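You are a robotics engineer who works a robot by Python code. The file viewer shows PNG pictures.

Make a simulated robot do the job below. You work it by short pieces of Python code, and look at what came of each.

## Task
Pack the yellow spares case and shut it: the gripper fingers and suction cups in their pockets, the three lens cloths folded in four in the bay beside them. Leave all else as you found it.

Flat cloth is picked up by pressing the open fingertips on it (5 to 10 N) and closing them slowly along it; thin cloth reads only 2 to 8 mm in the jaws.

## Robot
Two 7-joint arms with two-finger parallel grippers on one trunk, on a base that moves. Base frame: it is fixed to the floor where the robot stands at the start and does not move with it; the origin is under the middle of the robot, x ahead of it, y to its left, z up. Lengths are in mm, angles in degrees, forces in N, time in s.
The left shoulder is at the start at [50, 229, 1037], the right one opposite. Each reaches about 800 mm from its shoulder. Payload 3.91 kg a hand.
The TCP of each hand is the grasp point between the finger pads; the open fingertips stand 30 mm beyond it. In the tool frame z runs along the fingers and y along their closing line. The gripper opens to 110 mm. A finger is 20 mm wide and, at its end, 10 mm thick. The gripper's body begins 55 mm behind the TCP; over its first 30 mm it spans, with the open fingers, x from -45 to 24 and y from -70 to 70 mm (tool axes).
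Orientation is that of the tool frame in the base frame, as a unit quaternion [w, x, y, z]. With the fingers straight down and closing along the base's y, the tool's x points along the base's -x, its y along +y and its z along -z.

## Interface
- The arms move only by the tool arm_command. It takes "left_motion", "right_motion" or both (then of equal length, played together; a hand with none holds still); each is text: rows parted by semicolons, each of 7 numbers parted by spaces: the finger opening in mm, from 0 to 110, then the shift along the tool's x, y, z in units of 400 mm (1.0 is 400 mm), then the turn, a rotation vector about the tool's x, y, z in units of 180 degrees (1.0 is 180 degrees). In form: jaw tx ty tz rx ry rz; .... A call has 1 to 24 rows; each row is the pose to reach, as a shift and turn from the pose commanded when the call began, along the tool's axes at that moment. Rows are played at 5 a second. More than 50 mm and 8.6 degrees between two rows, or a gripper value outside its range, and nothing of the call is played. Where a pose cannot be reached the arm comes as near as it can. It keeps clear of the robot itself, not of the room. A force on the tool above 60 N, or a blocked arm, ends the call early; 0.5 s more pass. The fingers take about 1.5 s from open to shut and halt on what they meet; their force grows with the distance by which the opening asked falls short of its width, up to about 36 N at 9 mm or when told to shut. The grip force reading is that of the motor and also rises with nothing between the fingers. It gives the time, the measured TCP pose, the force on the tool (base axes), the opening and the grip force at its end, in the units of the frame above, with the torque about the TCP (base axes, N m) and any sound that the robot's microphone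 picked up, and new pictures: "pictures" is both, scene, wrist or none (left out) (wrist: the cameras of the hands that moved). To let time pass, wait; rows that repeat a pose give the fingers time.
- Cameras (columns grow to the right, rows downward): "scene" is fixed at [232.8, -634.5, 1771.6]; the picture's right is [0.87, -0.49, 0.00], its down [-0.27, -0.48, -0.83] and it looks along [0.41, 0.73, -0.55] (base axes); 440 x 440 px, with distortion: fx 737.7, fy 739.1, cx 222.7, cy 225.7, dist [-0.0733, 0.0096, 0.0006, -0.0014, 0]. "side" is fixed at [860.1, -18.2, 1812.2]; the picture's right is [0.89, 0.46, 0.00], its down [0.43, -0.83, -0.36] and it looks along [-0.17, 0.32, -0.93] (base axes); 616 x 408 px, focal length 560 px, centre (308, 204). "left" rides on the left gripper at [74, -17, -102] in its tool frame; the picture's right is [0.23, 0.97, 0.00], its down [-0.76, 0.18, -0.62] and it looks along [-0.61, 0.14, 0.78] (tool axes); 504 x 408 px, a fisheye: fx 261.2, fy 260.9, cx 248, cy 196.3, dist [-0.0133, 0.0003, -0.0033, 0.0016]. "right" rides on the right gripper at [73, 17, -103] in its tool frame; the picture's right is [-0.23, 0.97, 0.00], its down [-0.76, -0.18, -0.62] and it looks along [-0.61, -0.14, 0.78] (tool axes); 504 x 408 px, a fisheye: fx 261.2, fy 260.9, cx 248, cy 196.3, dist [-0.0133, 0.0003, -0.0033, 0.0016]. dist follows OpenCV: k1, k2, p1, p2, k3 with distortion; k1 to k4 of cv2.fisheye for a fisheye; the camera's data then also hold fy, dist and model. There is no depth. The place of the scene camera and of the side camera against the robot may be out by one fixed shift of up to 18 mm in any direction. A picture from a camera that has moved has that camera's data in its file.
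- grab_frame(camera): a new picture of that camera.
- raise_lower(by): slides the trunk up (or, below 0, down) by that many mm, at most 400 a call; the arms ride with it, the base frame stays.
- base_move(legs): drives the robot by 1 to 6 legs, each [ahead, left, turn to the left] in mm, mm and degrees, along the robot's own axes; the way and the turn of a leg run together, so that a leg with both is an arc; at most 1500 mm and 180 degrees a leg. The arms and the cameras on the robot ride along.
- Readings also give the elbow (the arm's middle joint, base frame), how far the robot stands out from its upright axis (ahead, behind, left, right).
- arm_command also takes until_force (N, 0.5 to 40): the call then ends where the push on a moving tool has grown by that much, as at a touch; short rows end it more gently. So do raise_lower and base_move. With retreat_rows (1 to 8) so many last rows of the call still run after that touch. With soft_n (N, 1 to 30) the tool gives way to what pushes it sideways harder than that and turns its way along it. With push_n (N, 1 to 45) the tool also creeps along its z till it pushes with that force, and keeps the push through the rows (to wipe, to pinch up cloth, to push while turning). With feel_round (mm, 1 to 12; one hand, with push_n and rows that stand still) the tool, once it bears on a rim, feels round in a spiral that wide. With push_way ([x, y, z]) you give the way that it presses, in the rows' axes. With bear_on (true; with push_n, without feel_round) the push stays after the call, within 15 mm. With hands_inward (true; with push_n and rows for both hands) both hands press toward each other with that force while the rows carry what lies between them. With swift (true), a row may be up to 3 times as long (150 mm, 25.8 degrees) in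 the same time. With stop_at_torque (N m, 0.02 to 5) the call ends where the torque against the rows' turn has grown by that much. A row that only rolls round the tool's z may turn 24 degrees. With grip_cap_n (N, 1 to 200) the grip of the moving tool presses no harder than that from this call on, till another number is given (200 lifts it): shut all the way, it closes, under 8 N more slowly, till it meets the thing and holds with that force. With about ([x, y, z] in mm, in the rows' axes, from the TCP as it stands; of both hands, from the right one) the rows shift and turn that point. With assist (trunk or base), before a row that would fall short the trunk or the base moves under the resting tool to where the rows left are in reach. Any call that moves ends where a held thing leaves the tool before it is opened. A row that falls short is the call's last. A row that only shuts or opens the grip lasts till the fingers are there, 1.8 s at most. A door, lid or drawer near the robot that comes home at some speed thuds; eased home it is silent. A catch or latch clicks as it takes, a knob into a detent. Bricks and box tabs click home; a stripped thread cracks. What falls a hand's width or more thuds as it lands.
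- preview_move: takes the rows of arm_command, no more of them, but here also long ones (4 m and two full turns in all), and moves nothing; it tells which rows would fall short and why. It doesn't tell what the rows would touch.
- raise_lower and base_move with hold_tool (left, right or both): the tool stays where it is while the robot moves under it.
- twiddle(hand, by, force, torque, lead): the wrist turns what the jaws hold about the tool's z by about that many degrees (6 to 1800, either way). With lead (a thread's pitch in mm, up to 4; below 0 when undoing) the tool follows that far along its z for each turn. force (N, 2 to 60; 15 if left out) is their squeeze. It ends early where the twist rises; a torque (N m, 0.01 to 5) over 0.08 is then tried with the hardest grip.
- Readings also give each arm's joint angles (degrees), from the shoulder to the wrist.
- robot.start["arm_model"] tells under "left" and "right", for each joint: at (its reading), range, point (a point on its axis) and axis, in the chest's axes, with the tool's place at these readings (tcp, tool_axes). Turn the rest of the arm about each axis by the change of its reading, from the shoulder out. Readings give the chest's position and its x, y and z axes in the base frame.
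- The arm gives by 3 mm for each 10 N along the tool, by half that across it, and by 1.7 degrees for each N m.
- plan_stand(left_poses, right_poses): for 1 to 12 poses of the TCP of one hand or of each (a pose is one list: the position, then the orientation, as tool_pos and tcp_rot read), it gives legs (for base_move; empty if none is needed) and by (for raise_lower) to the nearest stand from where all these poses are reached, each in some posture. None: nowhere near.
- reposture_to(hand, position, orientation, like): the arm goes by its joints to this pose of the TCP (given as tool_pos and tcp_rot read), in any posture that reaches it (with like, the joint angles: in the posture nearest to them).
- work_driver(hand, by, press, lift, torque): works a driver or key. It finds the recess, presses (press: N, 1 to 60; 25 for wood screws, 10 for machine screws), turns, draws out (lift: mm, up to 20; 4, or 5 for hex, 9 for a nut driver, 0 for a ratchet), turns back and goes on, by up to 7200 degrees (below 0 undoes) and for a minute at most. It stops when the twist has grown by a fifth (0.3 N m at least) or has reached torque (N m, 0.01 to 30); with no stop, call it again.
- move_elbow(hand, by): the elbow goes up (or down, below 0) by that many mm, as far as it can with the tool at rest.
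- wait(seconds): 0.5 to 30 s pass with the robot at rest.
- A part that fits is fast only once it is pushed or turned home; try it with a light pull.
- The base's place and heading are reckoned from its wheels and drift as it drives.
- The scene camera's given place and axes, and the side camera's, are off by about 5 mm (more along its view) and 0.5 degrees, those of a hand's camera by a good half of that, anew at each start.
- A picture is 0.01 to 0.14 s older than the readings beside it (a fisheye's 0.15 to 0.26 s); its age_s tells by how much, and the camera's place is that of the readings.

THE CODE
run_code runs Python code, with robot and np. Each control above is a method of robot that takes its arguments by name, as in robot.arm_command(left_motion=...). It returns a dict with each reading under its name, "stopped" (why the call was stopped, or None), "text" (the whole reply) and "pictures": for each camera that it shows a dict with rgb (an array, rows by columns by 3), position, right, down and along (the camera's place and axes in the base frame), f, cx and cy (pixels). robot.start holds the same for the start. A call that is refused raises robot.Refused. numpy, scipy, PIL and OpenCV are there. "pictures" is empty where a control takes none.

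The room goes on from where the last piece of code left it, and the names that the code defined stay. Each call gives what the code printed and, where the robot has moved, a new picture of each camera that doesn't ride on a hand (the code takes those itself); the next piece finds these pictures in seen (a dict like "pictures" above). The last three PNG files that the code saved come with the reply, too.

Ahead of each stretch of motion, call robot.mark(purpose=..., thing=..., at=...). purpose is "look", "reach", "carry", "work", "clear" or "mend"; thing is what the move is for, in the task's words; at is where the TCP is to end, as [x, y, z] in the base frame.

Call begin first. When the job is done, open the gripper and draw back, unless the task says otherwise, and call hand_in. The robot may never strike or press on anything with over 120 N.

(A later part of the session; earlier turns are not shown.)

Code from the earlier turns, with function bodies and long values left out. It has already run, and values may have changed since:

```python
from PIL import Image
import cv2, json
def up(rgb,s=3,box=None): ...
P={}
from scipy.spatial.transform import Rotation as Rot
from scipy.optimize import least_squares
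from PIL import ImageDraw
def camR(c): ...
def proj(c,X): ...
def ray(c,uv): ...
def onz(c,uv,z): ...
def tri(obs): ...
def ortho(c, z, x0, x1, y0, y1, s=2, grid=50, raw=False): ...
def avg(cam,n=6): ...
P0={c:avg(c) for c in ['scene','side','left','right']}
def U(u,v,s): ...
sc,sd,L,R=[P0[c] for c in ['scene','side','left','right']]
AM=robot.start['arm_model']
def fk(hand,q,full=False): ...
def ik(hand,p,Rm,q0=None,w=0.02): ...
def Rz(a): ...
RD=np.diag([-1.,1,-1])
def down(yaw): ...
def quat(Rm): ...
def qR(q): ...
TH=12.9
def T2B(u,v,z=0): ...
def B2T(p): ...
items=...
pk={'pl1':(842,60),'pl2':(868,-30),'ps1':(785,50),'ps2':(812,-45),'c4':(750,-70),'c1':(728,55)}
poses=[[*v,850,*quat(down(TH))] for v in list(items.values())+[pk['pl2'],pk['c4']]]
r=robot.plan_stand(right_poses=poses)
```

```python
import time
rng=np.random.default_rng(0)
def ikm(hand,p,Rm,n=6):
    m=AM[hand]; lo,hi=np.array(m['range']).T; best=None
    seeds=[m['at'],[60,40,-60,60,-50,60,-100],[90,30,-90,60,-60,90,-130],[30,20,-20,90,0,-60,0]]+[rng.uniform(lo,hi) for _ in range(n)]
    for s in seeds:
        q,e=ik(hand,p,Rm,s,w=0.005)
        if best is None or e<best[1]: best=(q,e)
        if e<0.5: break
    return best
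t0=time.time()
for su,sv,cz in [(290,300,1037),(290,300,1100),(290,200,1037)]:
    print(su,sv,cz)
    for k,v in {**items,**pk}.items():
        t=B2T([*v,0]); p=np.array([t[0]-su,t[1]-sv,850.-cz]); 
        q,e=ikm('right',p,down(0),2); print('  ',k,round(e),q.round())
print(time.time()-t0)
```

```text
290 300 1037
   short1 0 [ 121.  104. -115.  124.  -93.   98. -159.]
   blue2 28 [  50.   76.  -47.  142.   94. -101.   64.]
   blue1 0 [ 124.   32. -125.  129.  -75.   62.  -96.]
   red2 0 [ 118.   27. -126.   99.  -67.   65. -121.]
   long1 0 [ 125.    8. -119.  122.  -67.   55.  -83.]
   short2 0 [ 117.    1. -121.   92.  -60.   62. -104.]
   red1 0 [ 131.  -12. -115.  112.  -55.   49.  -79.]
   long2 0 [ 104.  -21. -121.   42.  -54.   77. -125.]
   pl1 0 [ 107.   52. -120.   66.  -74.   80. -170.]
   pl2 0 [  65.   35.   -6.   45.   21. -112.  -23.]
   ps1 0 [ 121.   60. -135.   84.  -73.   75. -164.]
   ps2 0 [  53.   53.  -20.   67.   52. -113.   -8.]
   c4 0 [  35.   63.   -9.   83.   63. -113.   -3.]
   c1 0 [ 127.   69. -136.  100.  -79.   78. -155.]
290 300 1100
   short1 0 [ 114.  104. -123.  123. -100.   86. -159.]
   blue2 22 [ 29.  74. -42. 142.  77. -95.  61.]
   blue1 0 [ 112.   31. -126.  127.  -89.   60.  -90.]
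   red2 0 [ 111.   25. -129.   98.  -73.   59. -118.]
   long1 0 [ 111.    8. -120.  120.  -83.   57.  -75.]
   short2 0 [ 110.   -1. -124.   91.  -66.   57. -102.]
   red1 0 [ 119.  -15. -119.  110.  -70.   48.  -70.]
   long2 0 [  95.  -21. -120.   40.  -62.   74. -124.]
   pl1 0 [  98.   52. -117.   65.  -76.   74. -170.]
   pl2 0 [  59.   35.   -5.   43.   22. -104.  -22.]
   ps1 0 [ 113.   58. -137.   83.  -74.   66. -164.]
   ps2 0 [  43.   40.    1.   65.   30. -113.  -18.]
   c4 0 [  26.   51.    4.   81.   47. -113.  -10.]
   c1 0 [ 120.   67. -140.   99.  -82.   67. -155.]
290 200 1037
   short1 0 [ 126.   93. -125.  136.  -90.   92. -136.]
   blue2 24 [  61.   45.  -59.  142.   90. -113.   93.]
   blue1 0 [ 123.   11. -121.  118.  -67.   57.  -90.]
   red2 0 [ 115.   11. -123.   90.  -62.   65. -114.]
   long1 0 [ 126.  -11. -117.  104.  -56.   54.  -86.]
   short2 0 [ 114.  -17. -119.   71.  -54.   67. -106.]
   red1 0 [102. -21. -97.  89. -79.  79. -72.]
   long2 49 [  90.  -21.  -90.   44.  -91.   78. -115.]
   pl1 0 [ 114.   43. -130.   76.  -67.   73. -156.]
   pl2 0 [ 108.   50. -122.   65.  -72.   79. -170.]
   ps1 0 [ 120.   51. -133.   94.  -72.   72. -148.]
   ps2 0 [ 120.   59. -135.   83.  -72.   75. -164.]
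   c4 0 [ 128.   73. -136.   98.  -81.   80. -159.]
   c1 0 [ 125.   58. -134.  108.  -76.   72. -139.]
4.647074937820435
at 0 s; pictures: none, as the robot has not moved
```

```python
qn=np.array([110,30,-120,90,-70,70,-100.])
def chk(su,sv,cz,lst,hand='right'):
    print('stand',su,sv,cz)
    for k,(u,v,yaw) in lst.items():
        p=np.array([u-su,v-sv,850.-cz]); q,e=ik(hand,p,down(yaw),qn,w=0.02); print('  ',k,round(e),q.round())
lst={'short1':(577,-145,-10),'blue2':(531,34,-60),'blue1':(618,183,-40),'red2':(753,173,-90),'long1':(586,295,-45),'short2':(704,341,0),'red1':(543,388,-40),'long2':(801,429,-60),'pl1':(834,-129,-90),'pl2':(839,-223,-90),'c4':(715,-236,-90),'c1':(722,-109,-90)}
chk(270,280,1037,lst); chk(270,280,1120,lst); chk(250,130,1037,lst)
up(sc['rgb'],7,(230,330,440,440)).save('a.png')
up(sd['rgb'],8,(200,290,380,408)).save('b.png')
up(sd['rgb'],6,(150,70,400,260)).save('c.png')
```

```text
stand 270 280 1037
   short1 0 [ 111.   98. -109.  124.  -91.   94. -144.]
   blue2 17 [ 114.   72. -115.  142.  -83.   84.  -52.]
   blue1 0 [ 119.   29. -121.  123.  -75.   64.  -57.]
   red2 0 [ 117.   21. -128.   93.  -63.   64.  -33.]
   long1 0 [ 120.    7. -116.  115.  -69.   60.  -39.]
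   short2 0 [ 108.    1. -111.   84.  -69.   72. -104.]
   red1 0 [ 120.  -11. -110.  105.  -64.   60.  -37.]
   long2 12 [ 90. -21. -90.  34. -90.  87. -65.]
   pl1 0 [ 109.   45. -127.   62.  -67.   77.  -81.]
   pl2 0 [ 103.   45. -124.   40.  -65.   81.  -99.]
   c4 0 [ 119.   73. -127.   81.  -81.   82.  -85.]
   c1 0 [ 121.   65. -130.   97.  -79.   77.  -63.]
stand 270 280 1120
   short1 0 [ 104.   96. -119.  122.  -99.   78. -143.]
   blue2 7 [ 104.   69. -127.  142. -105.   72.  -47.]
   blue1 0 [ 106.   28. -123.  121.  -91.   61.  -51.]
   red2 0 [ 107.   20. -130.   91.  -71.   58.  -30.]
   long1 0 [ 105.    6. -119.  113.  -86.   60.  -33.]
   short2 0 [  99.   -2. -117.   82.  -75.   65. -102.]
   red1 0 [ 106.  -13. -116.  103.  -80.   59.  -31.]
   long2 15 [ 80. -21. -90.  33. -98.  81. -65.]
   pl1 0 [  99.   44. -128.   59.  -67.   68.  -82.]
   pl2 0 [  92.   43. -122.   36.  -63.   73. -101.]
   c4 0 [ 110.   71. -132.   79.  -79.   68.  -86.]
   c1 0 [ 112.   62. -134.   95.  -82.   65.  -63.]
stand 250 130 1037
   short1 0 [ 121.   71. -124.  133.  -86.   81. -112.]
   blue2 0 [ 123.   28. -121.  136.  -77.   61.  -24.]
   blue1 0 [ 115.    2. -115.   99.  -66.   64.  -53.]
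   red2 0 [ 110.   -3. -122.   68.  -57.   70.  -31.]
   long1 0 [ 114.  -18. -111.   82.  -61.   67.  -46.]
   short2 22 [  90.  -21.  -90.   51.  -90.   85. -108.]
   red1 39 [ 90. -21. -90.  79. -91.  80. -40.]
   long2 105 [ 88. -21. -90.  44. -93.  65. -55.]
   pl1 0 [ 108.   30. -126.   65.  -64.   74.  -64.]
   pl2 0 [ 107.   37. -126.   58.  -65.   77.  -77.]
   c4 0 [ 121.   60. -131.   96.  -76.   75.  -61.]
   c1 0 [ 120.   43. -131.  100.  -71.   68.  -44.]
at 0 s; pictures: a.png, b.png, c.png
```

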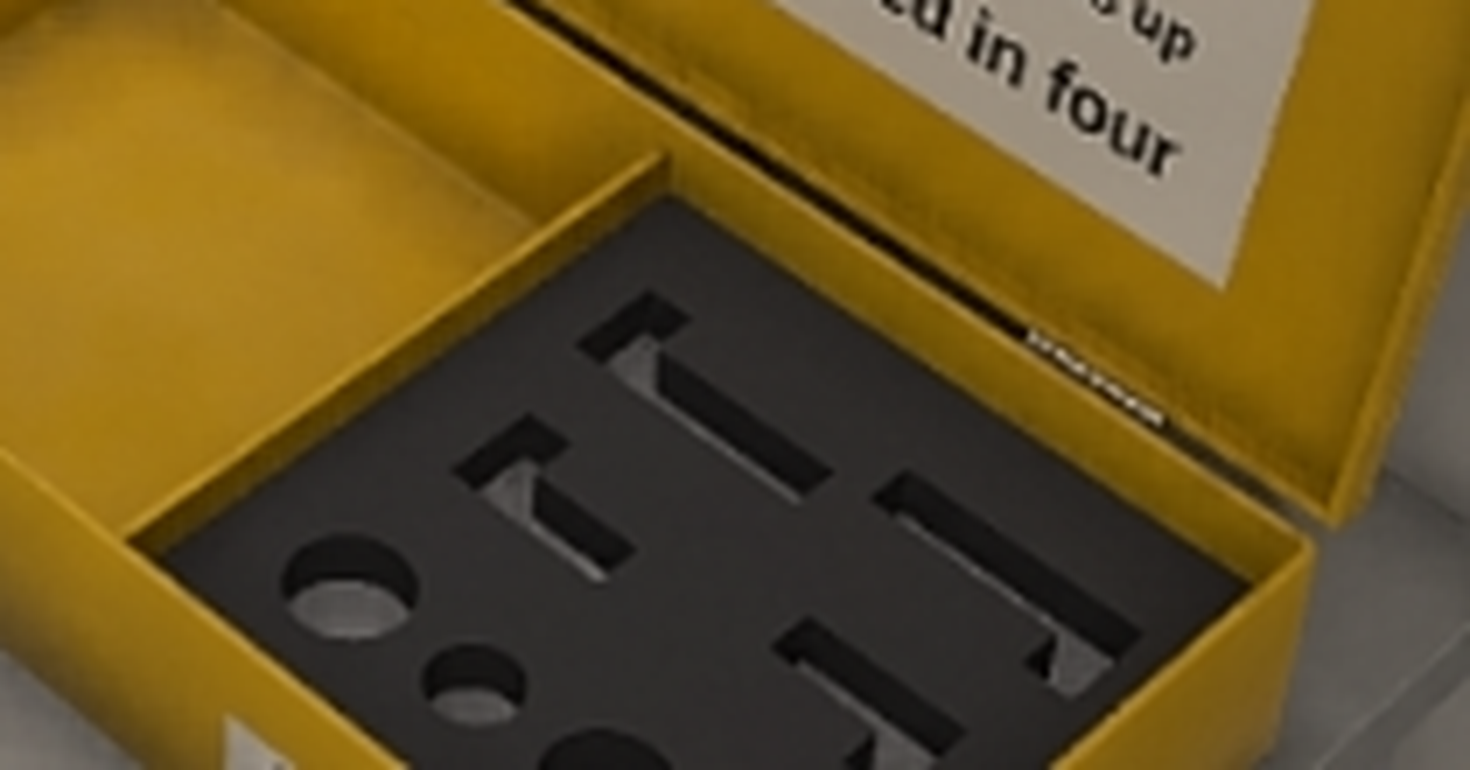

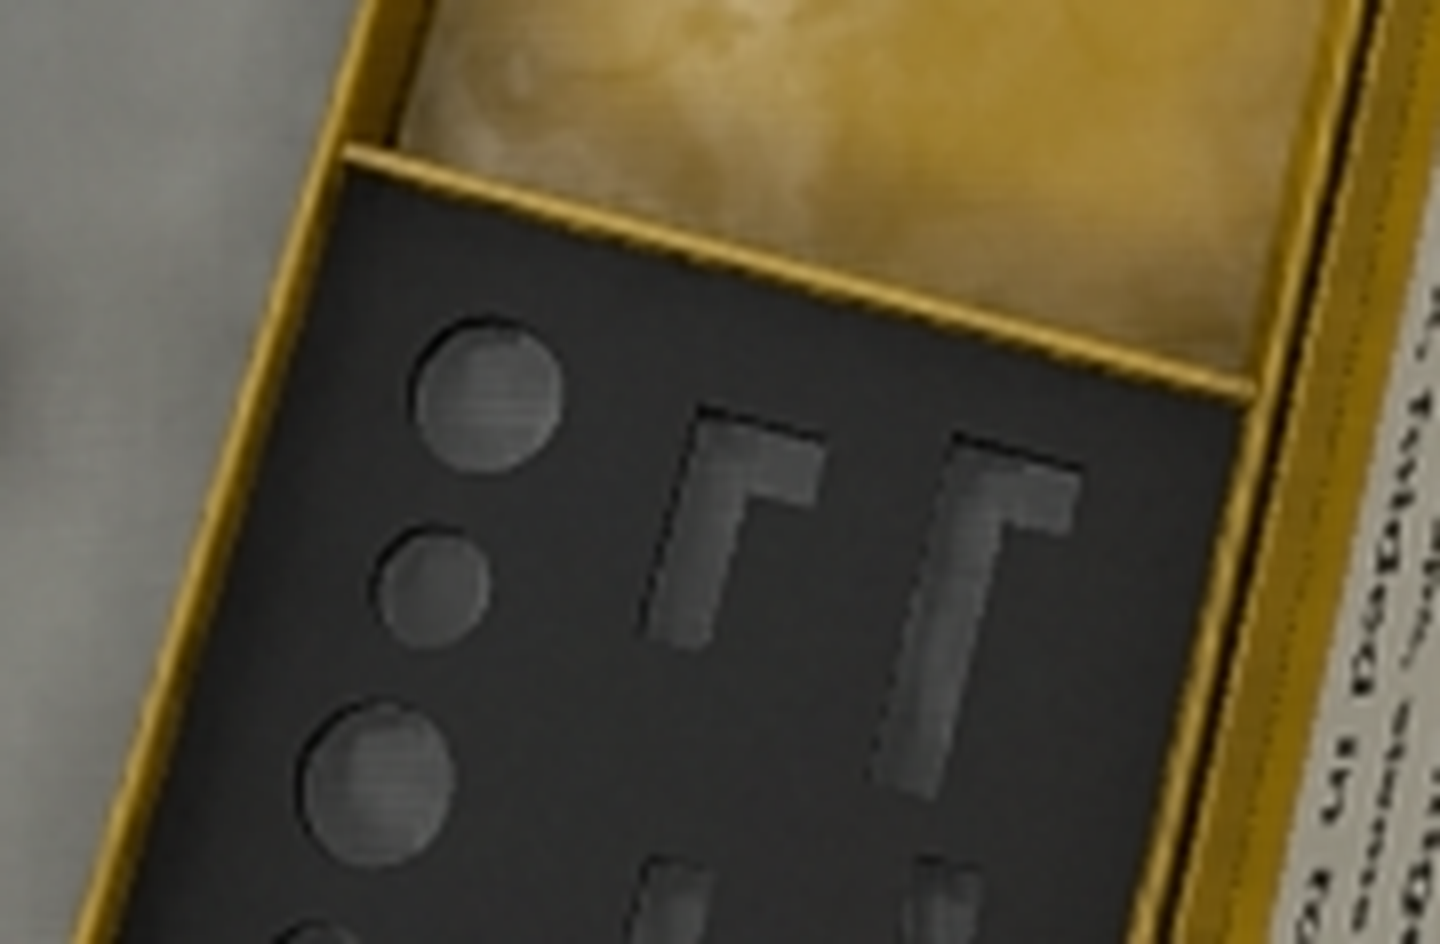

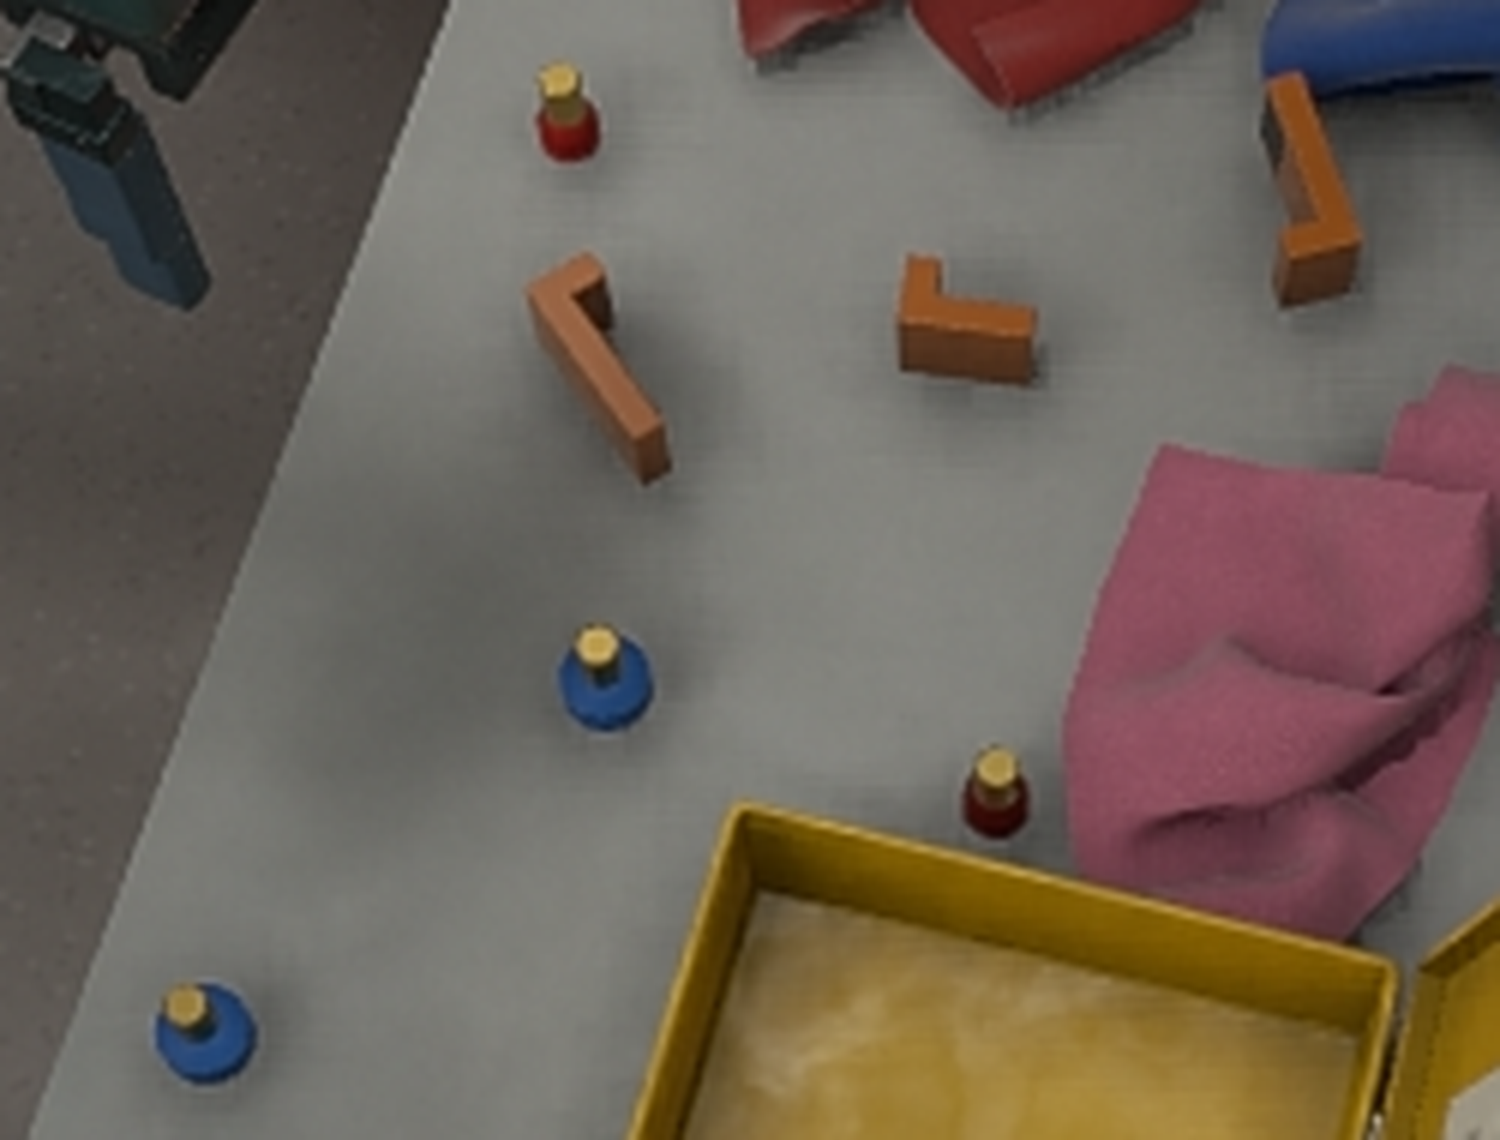

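```python
up(L['rgb'],6,(20,30,270,230)).save('a.png')
up(L['rgb'],6,(220,30,470,230)).save('b.png')
up(R['rgb'],6,(230,50,500,240)).save('c.png')
```

```text
at 0 s; pictures: a.png, b.png, c.png
```

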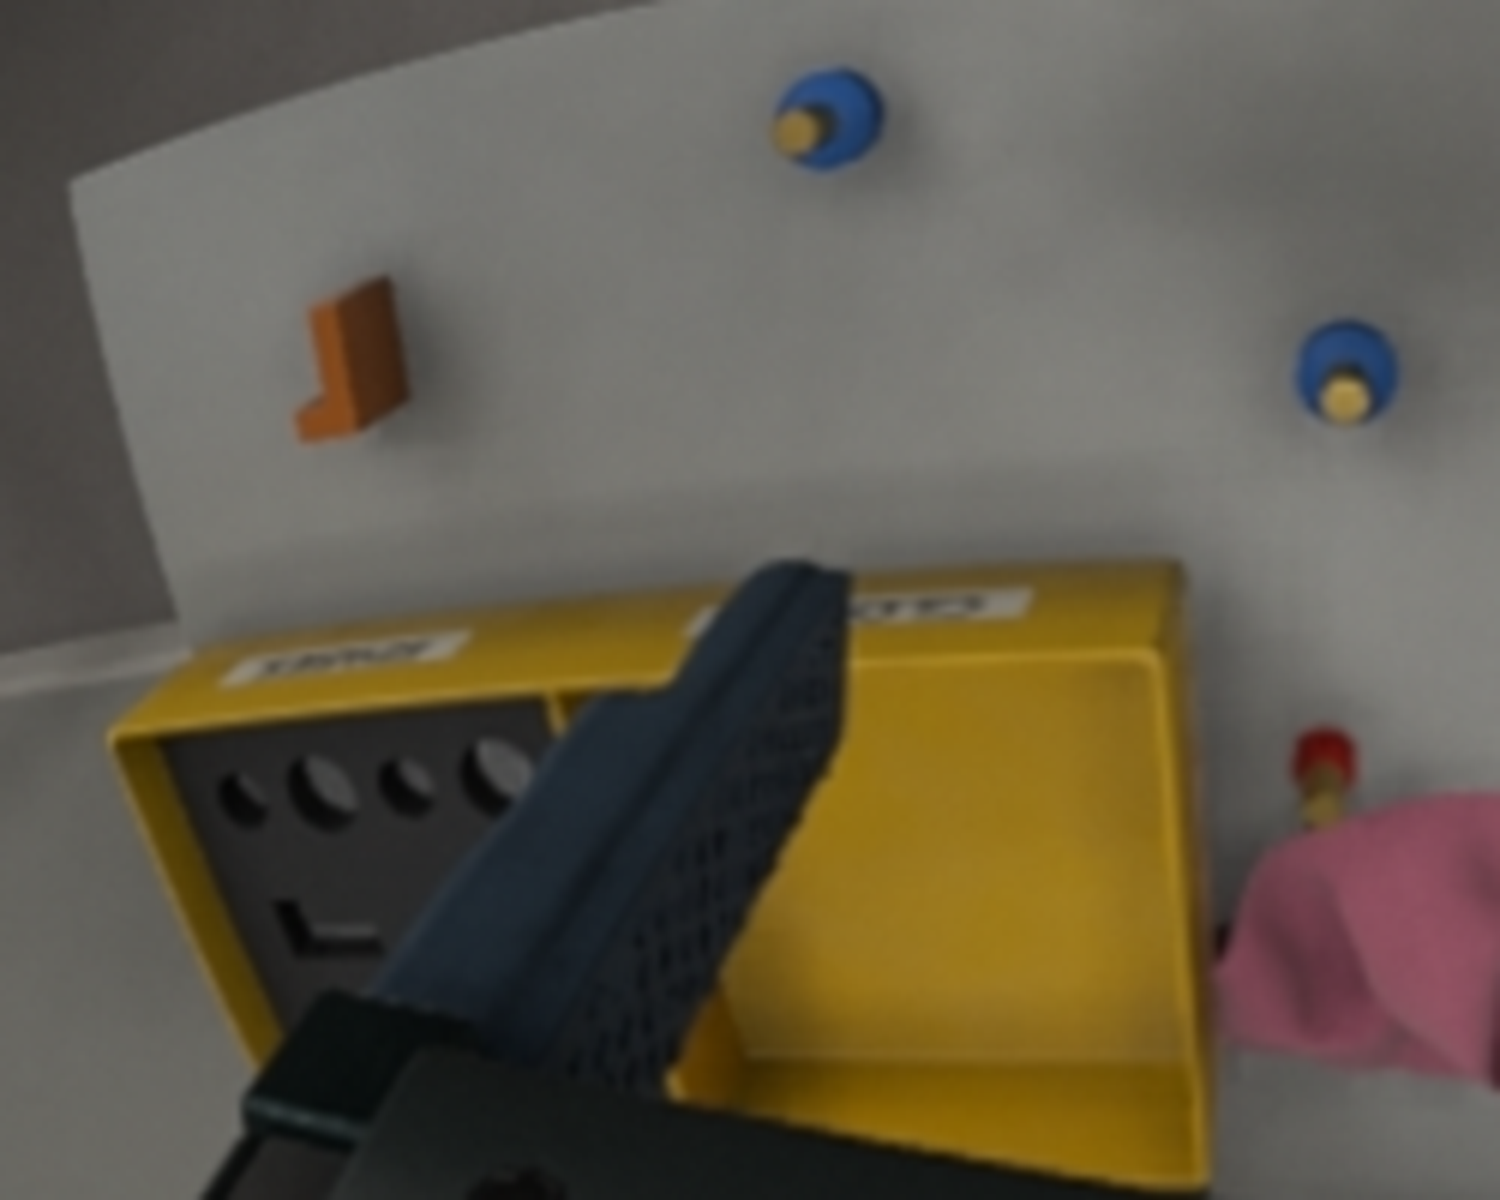

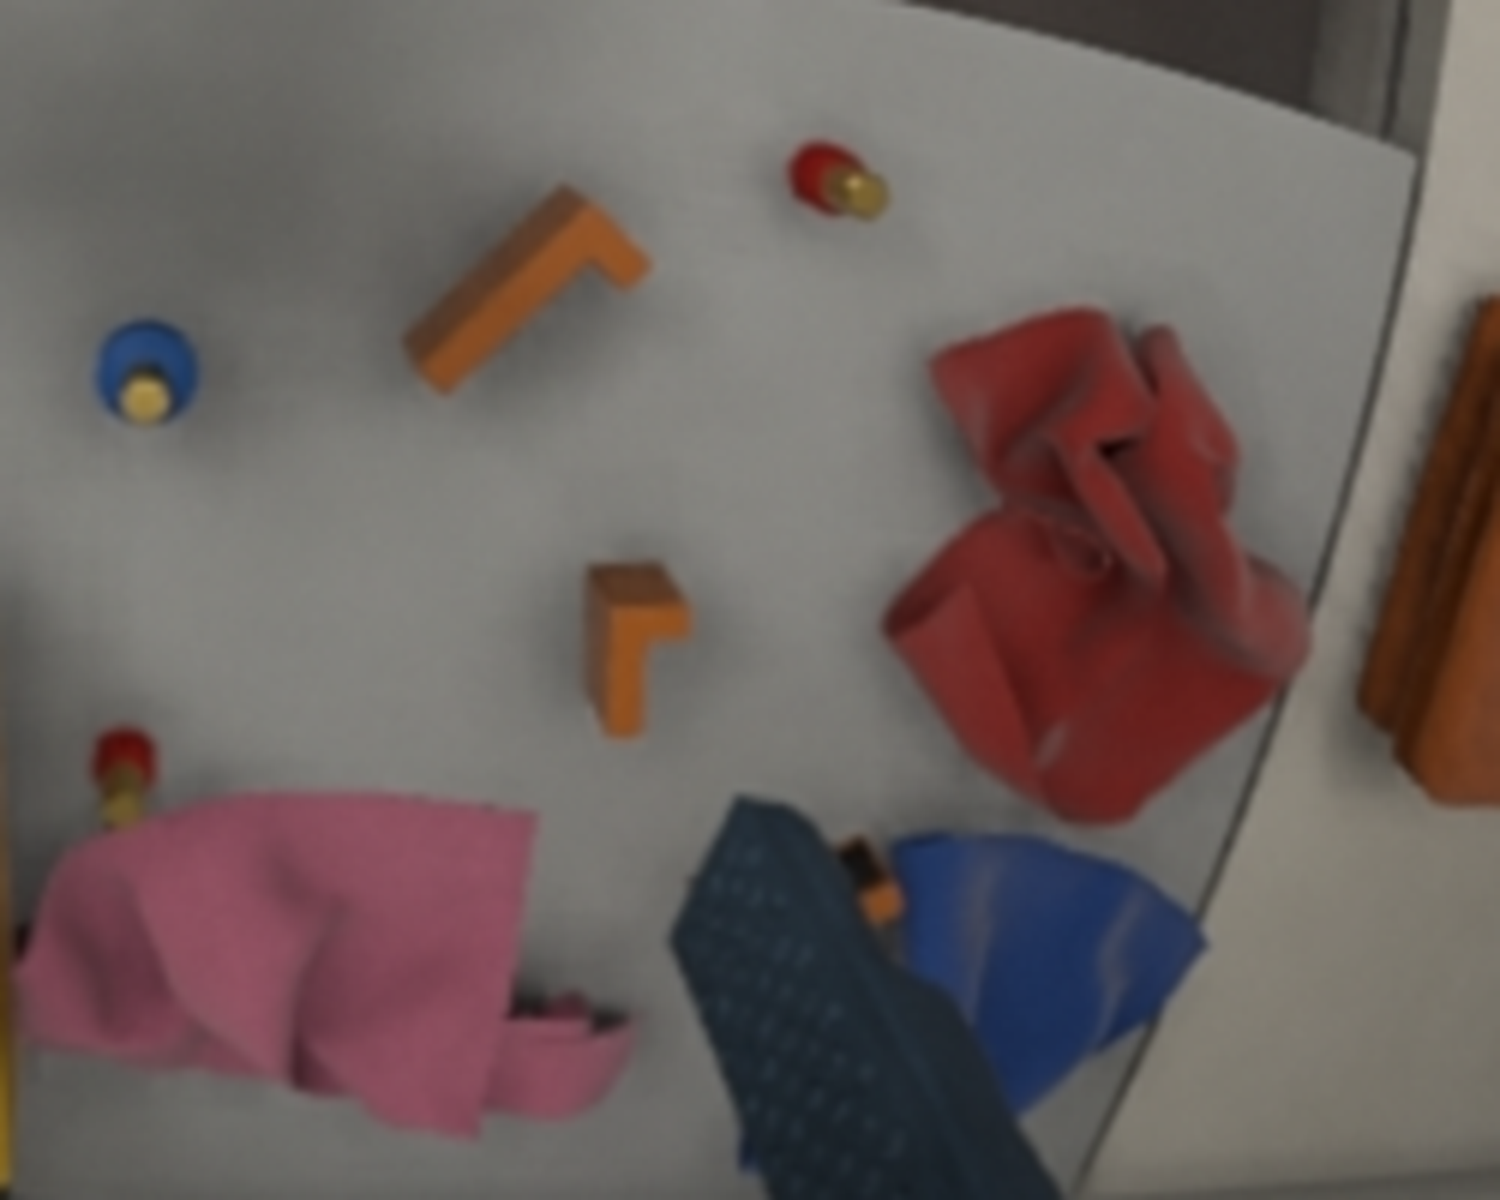

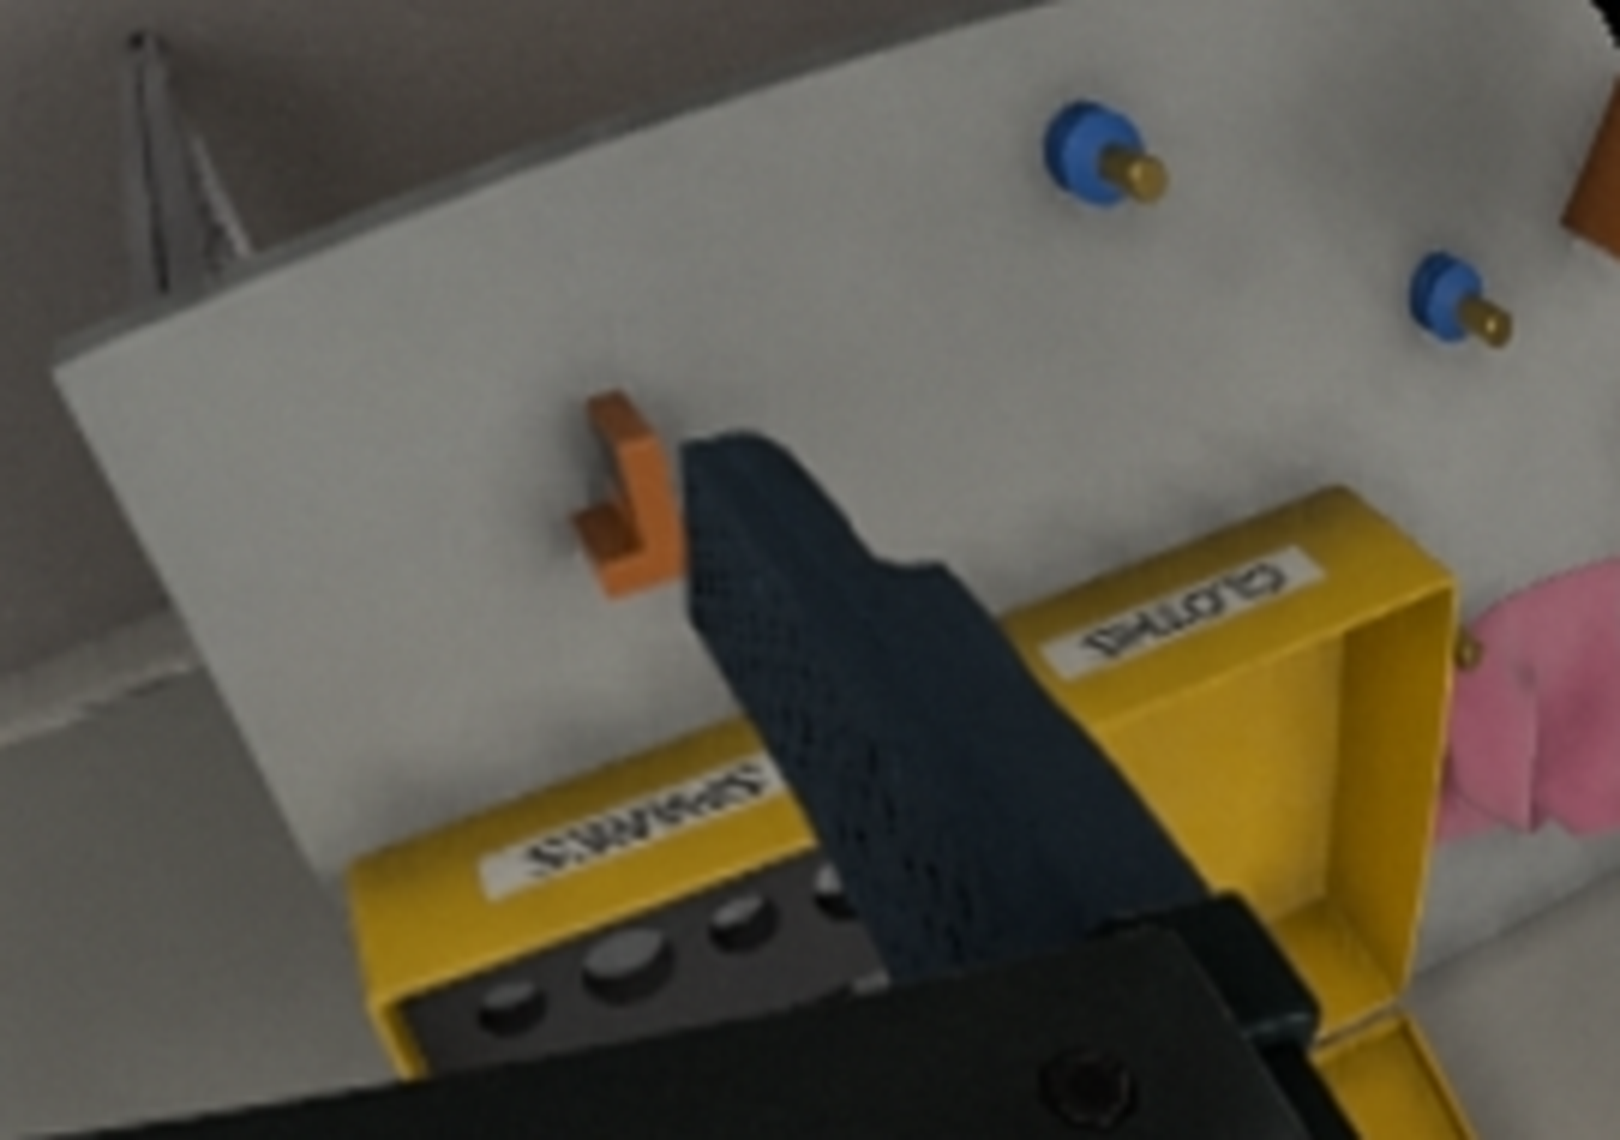

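```python
up(sc['rgb'],8,(0,210,180,390)).save('a.png')
up(sc['rgb'],6,(200,180,440,400)).save('b.png')
up(sd['rgb'],6,(90,180,330,408)).save('c.png')
```

```text
at 0 s; pictures: a.png, b.png, c.png
```

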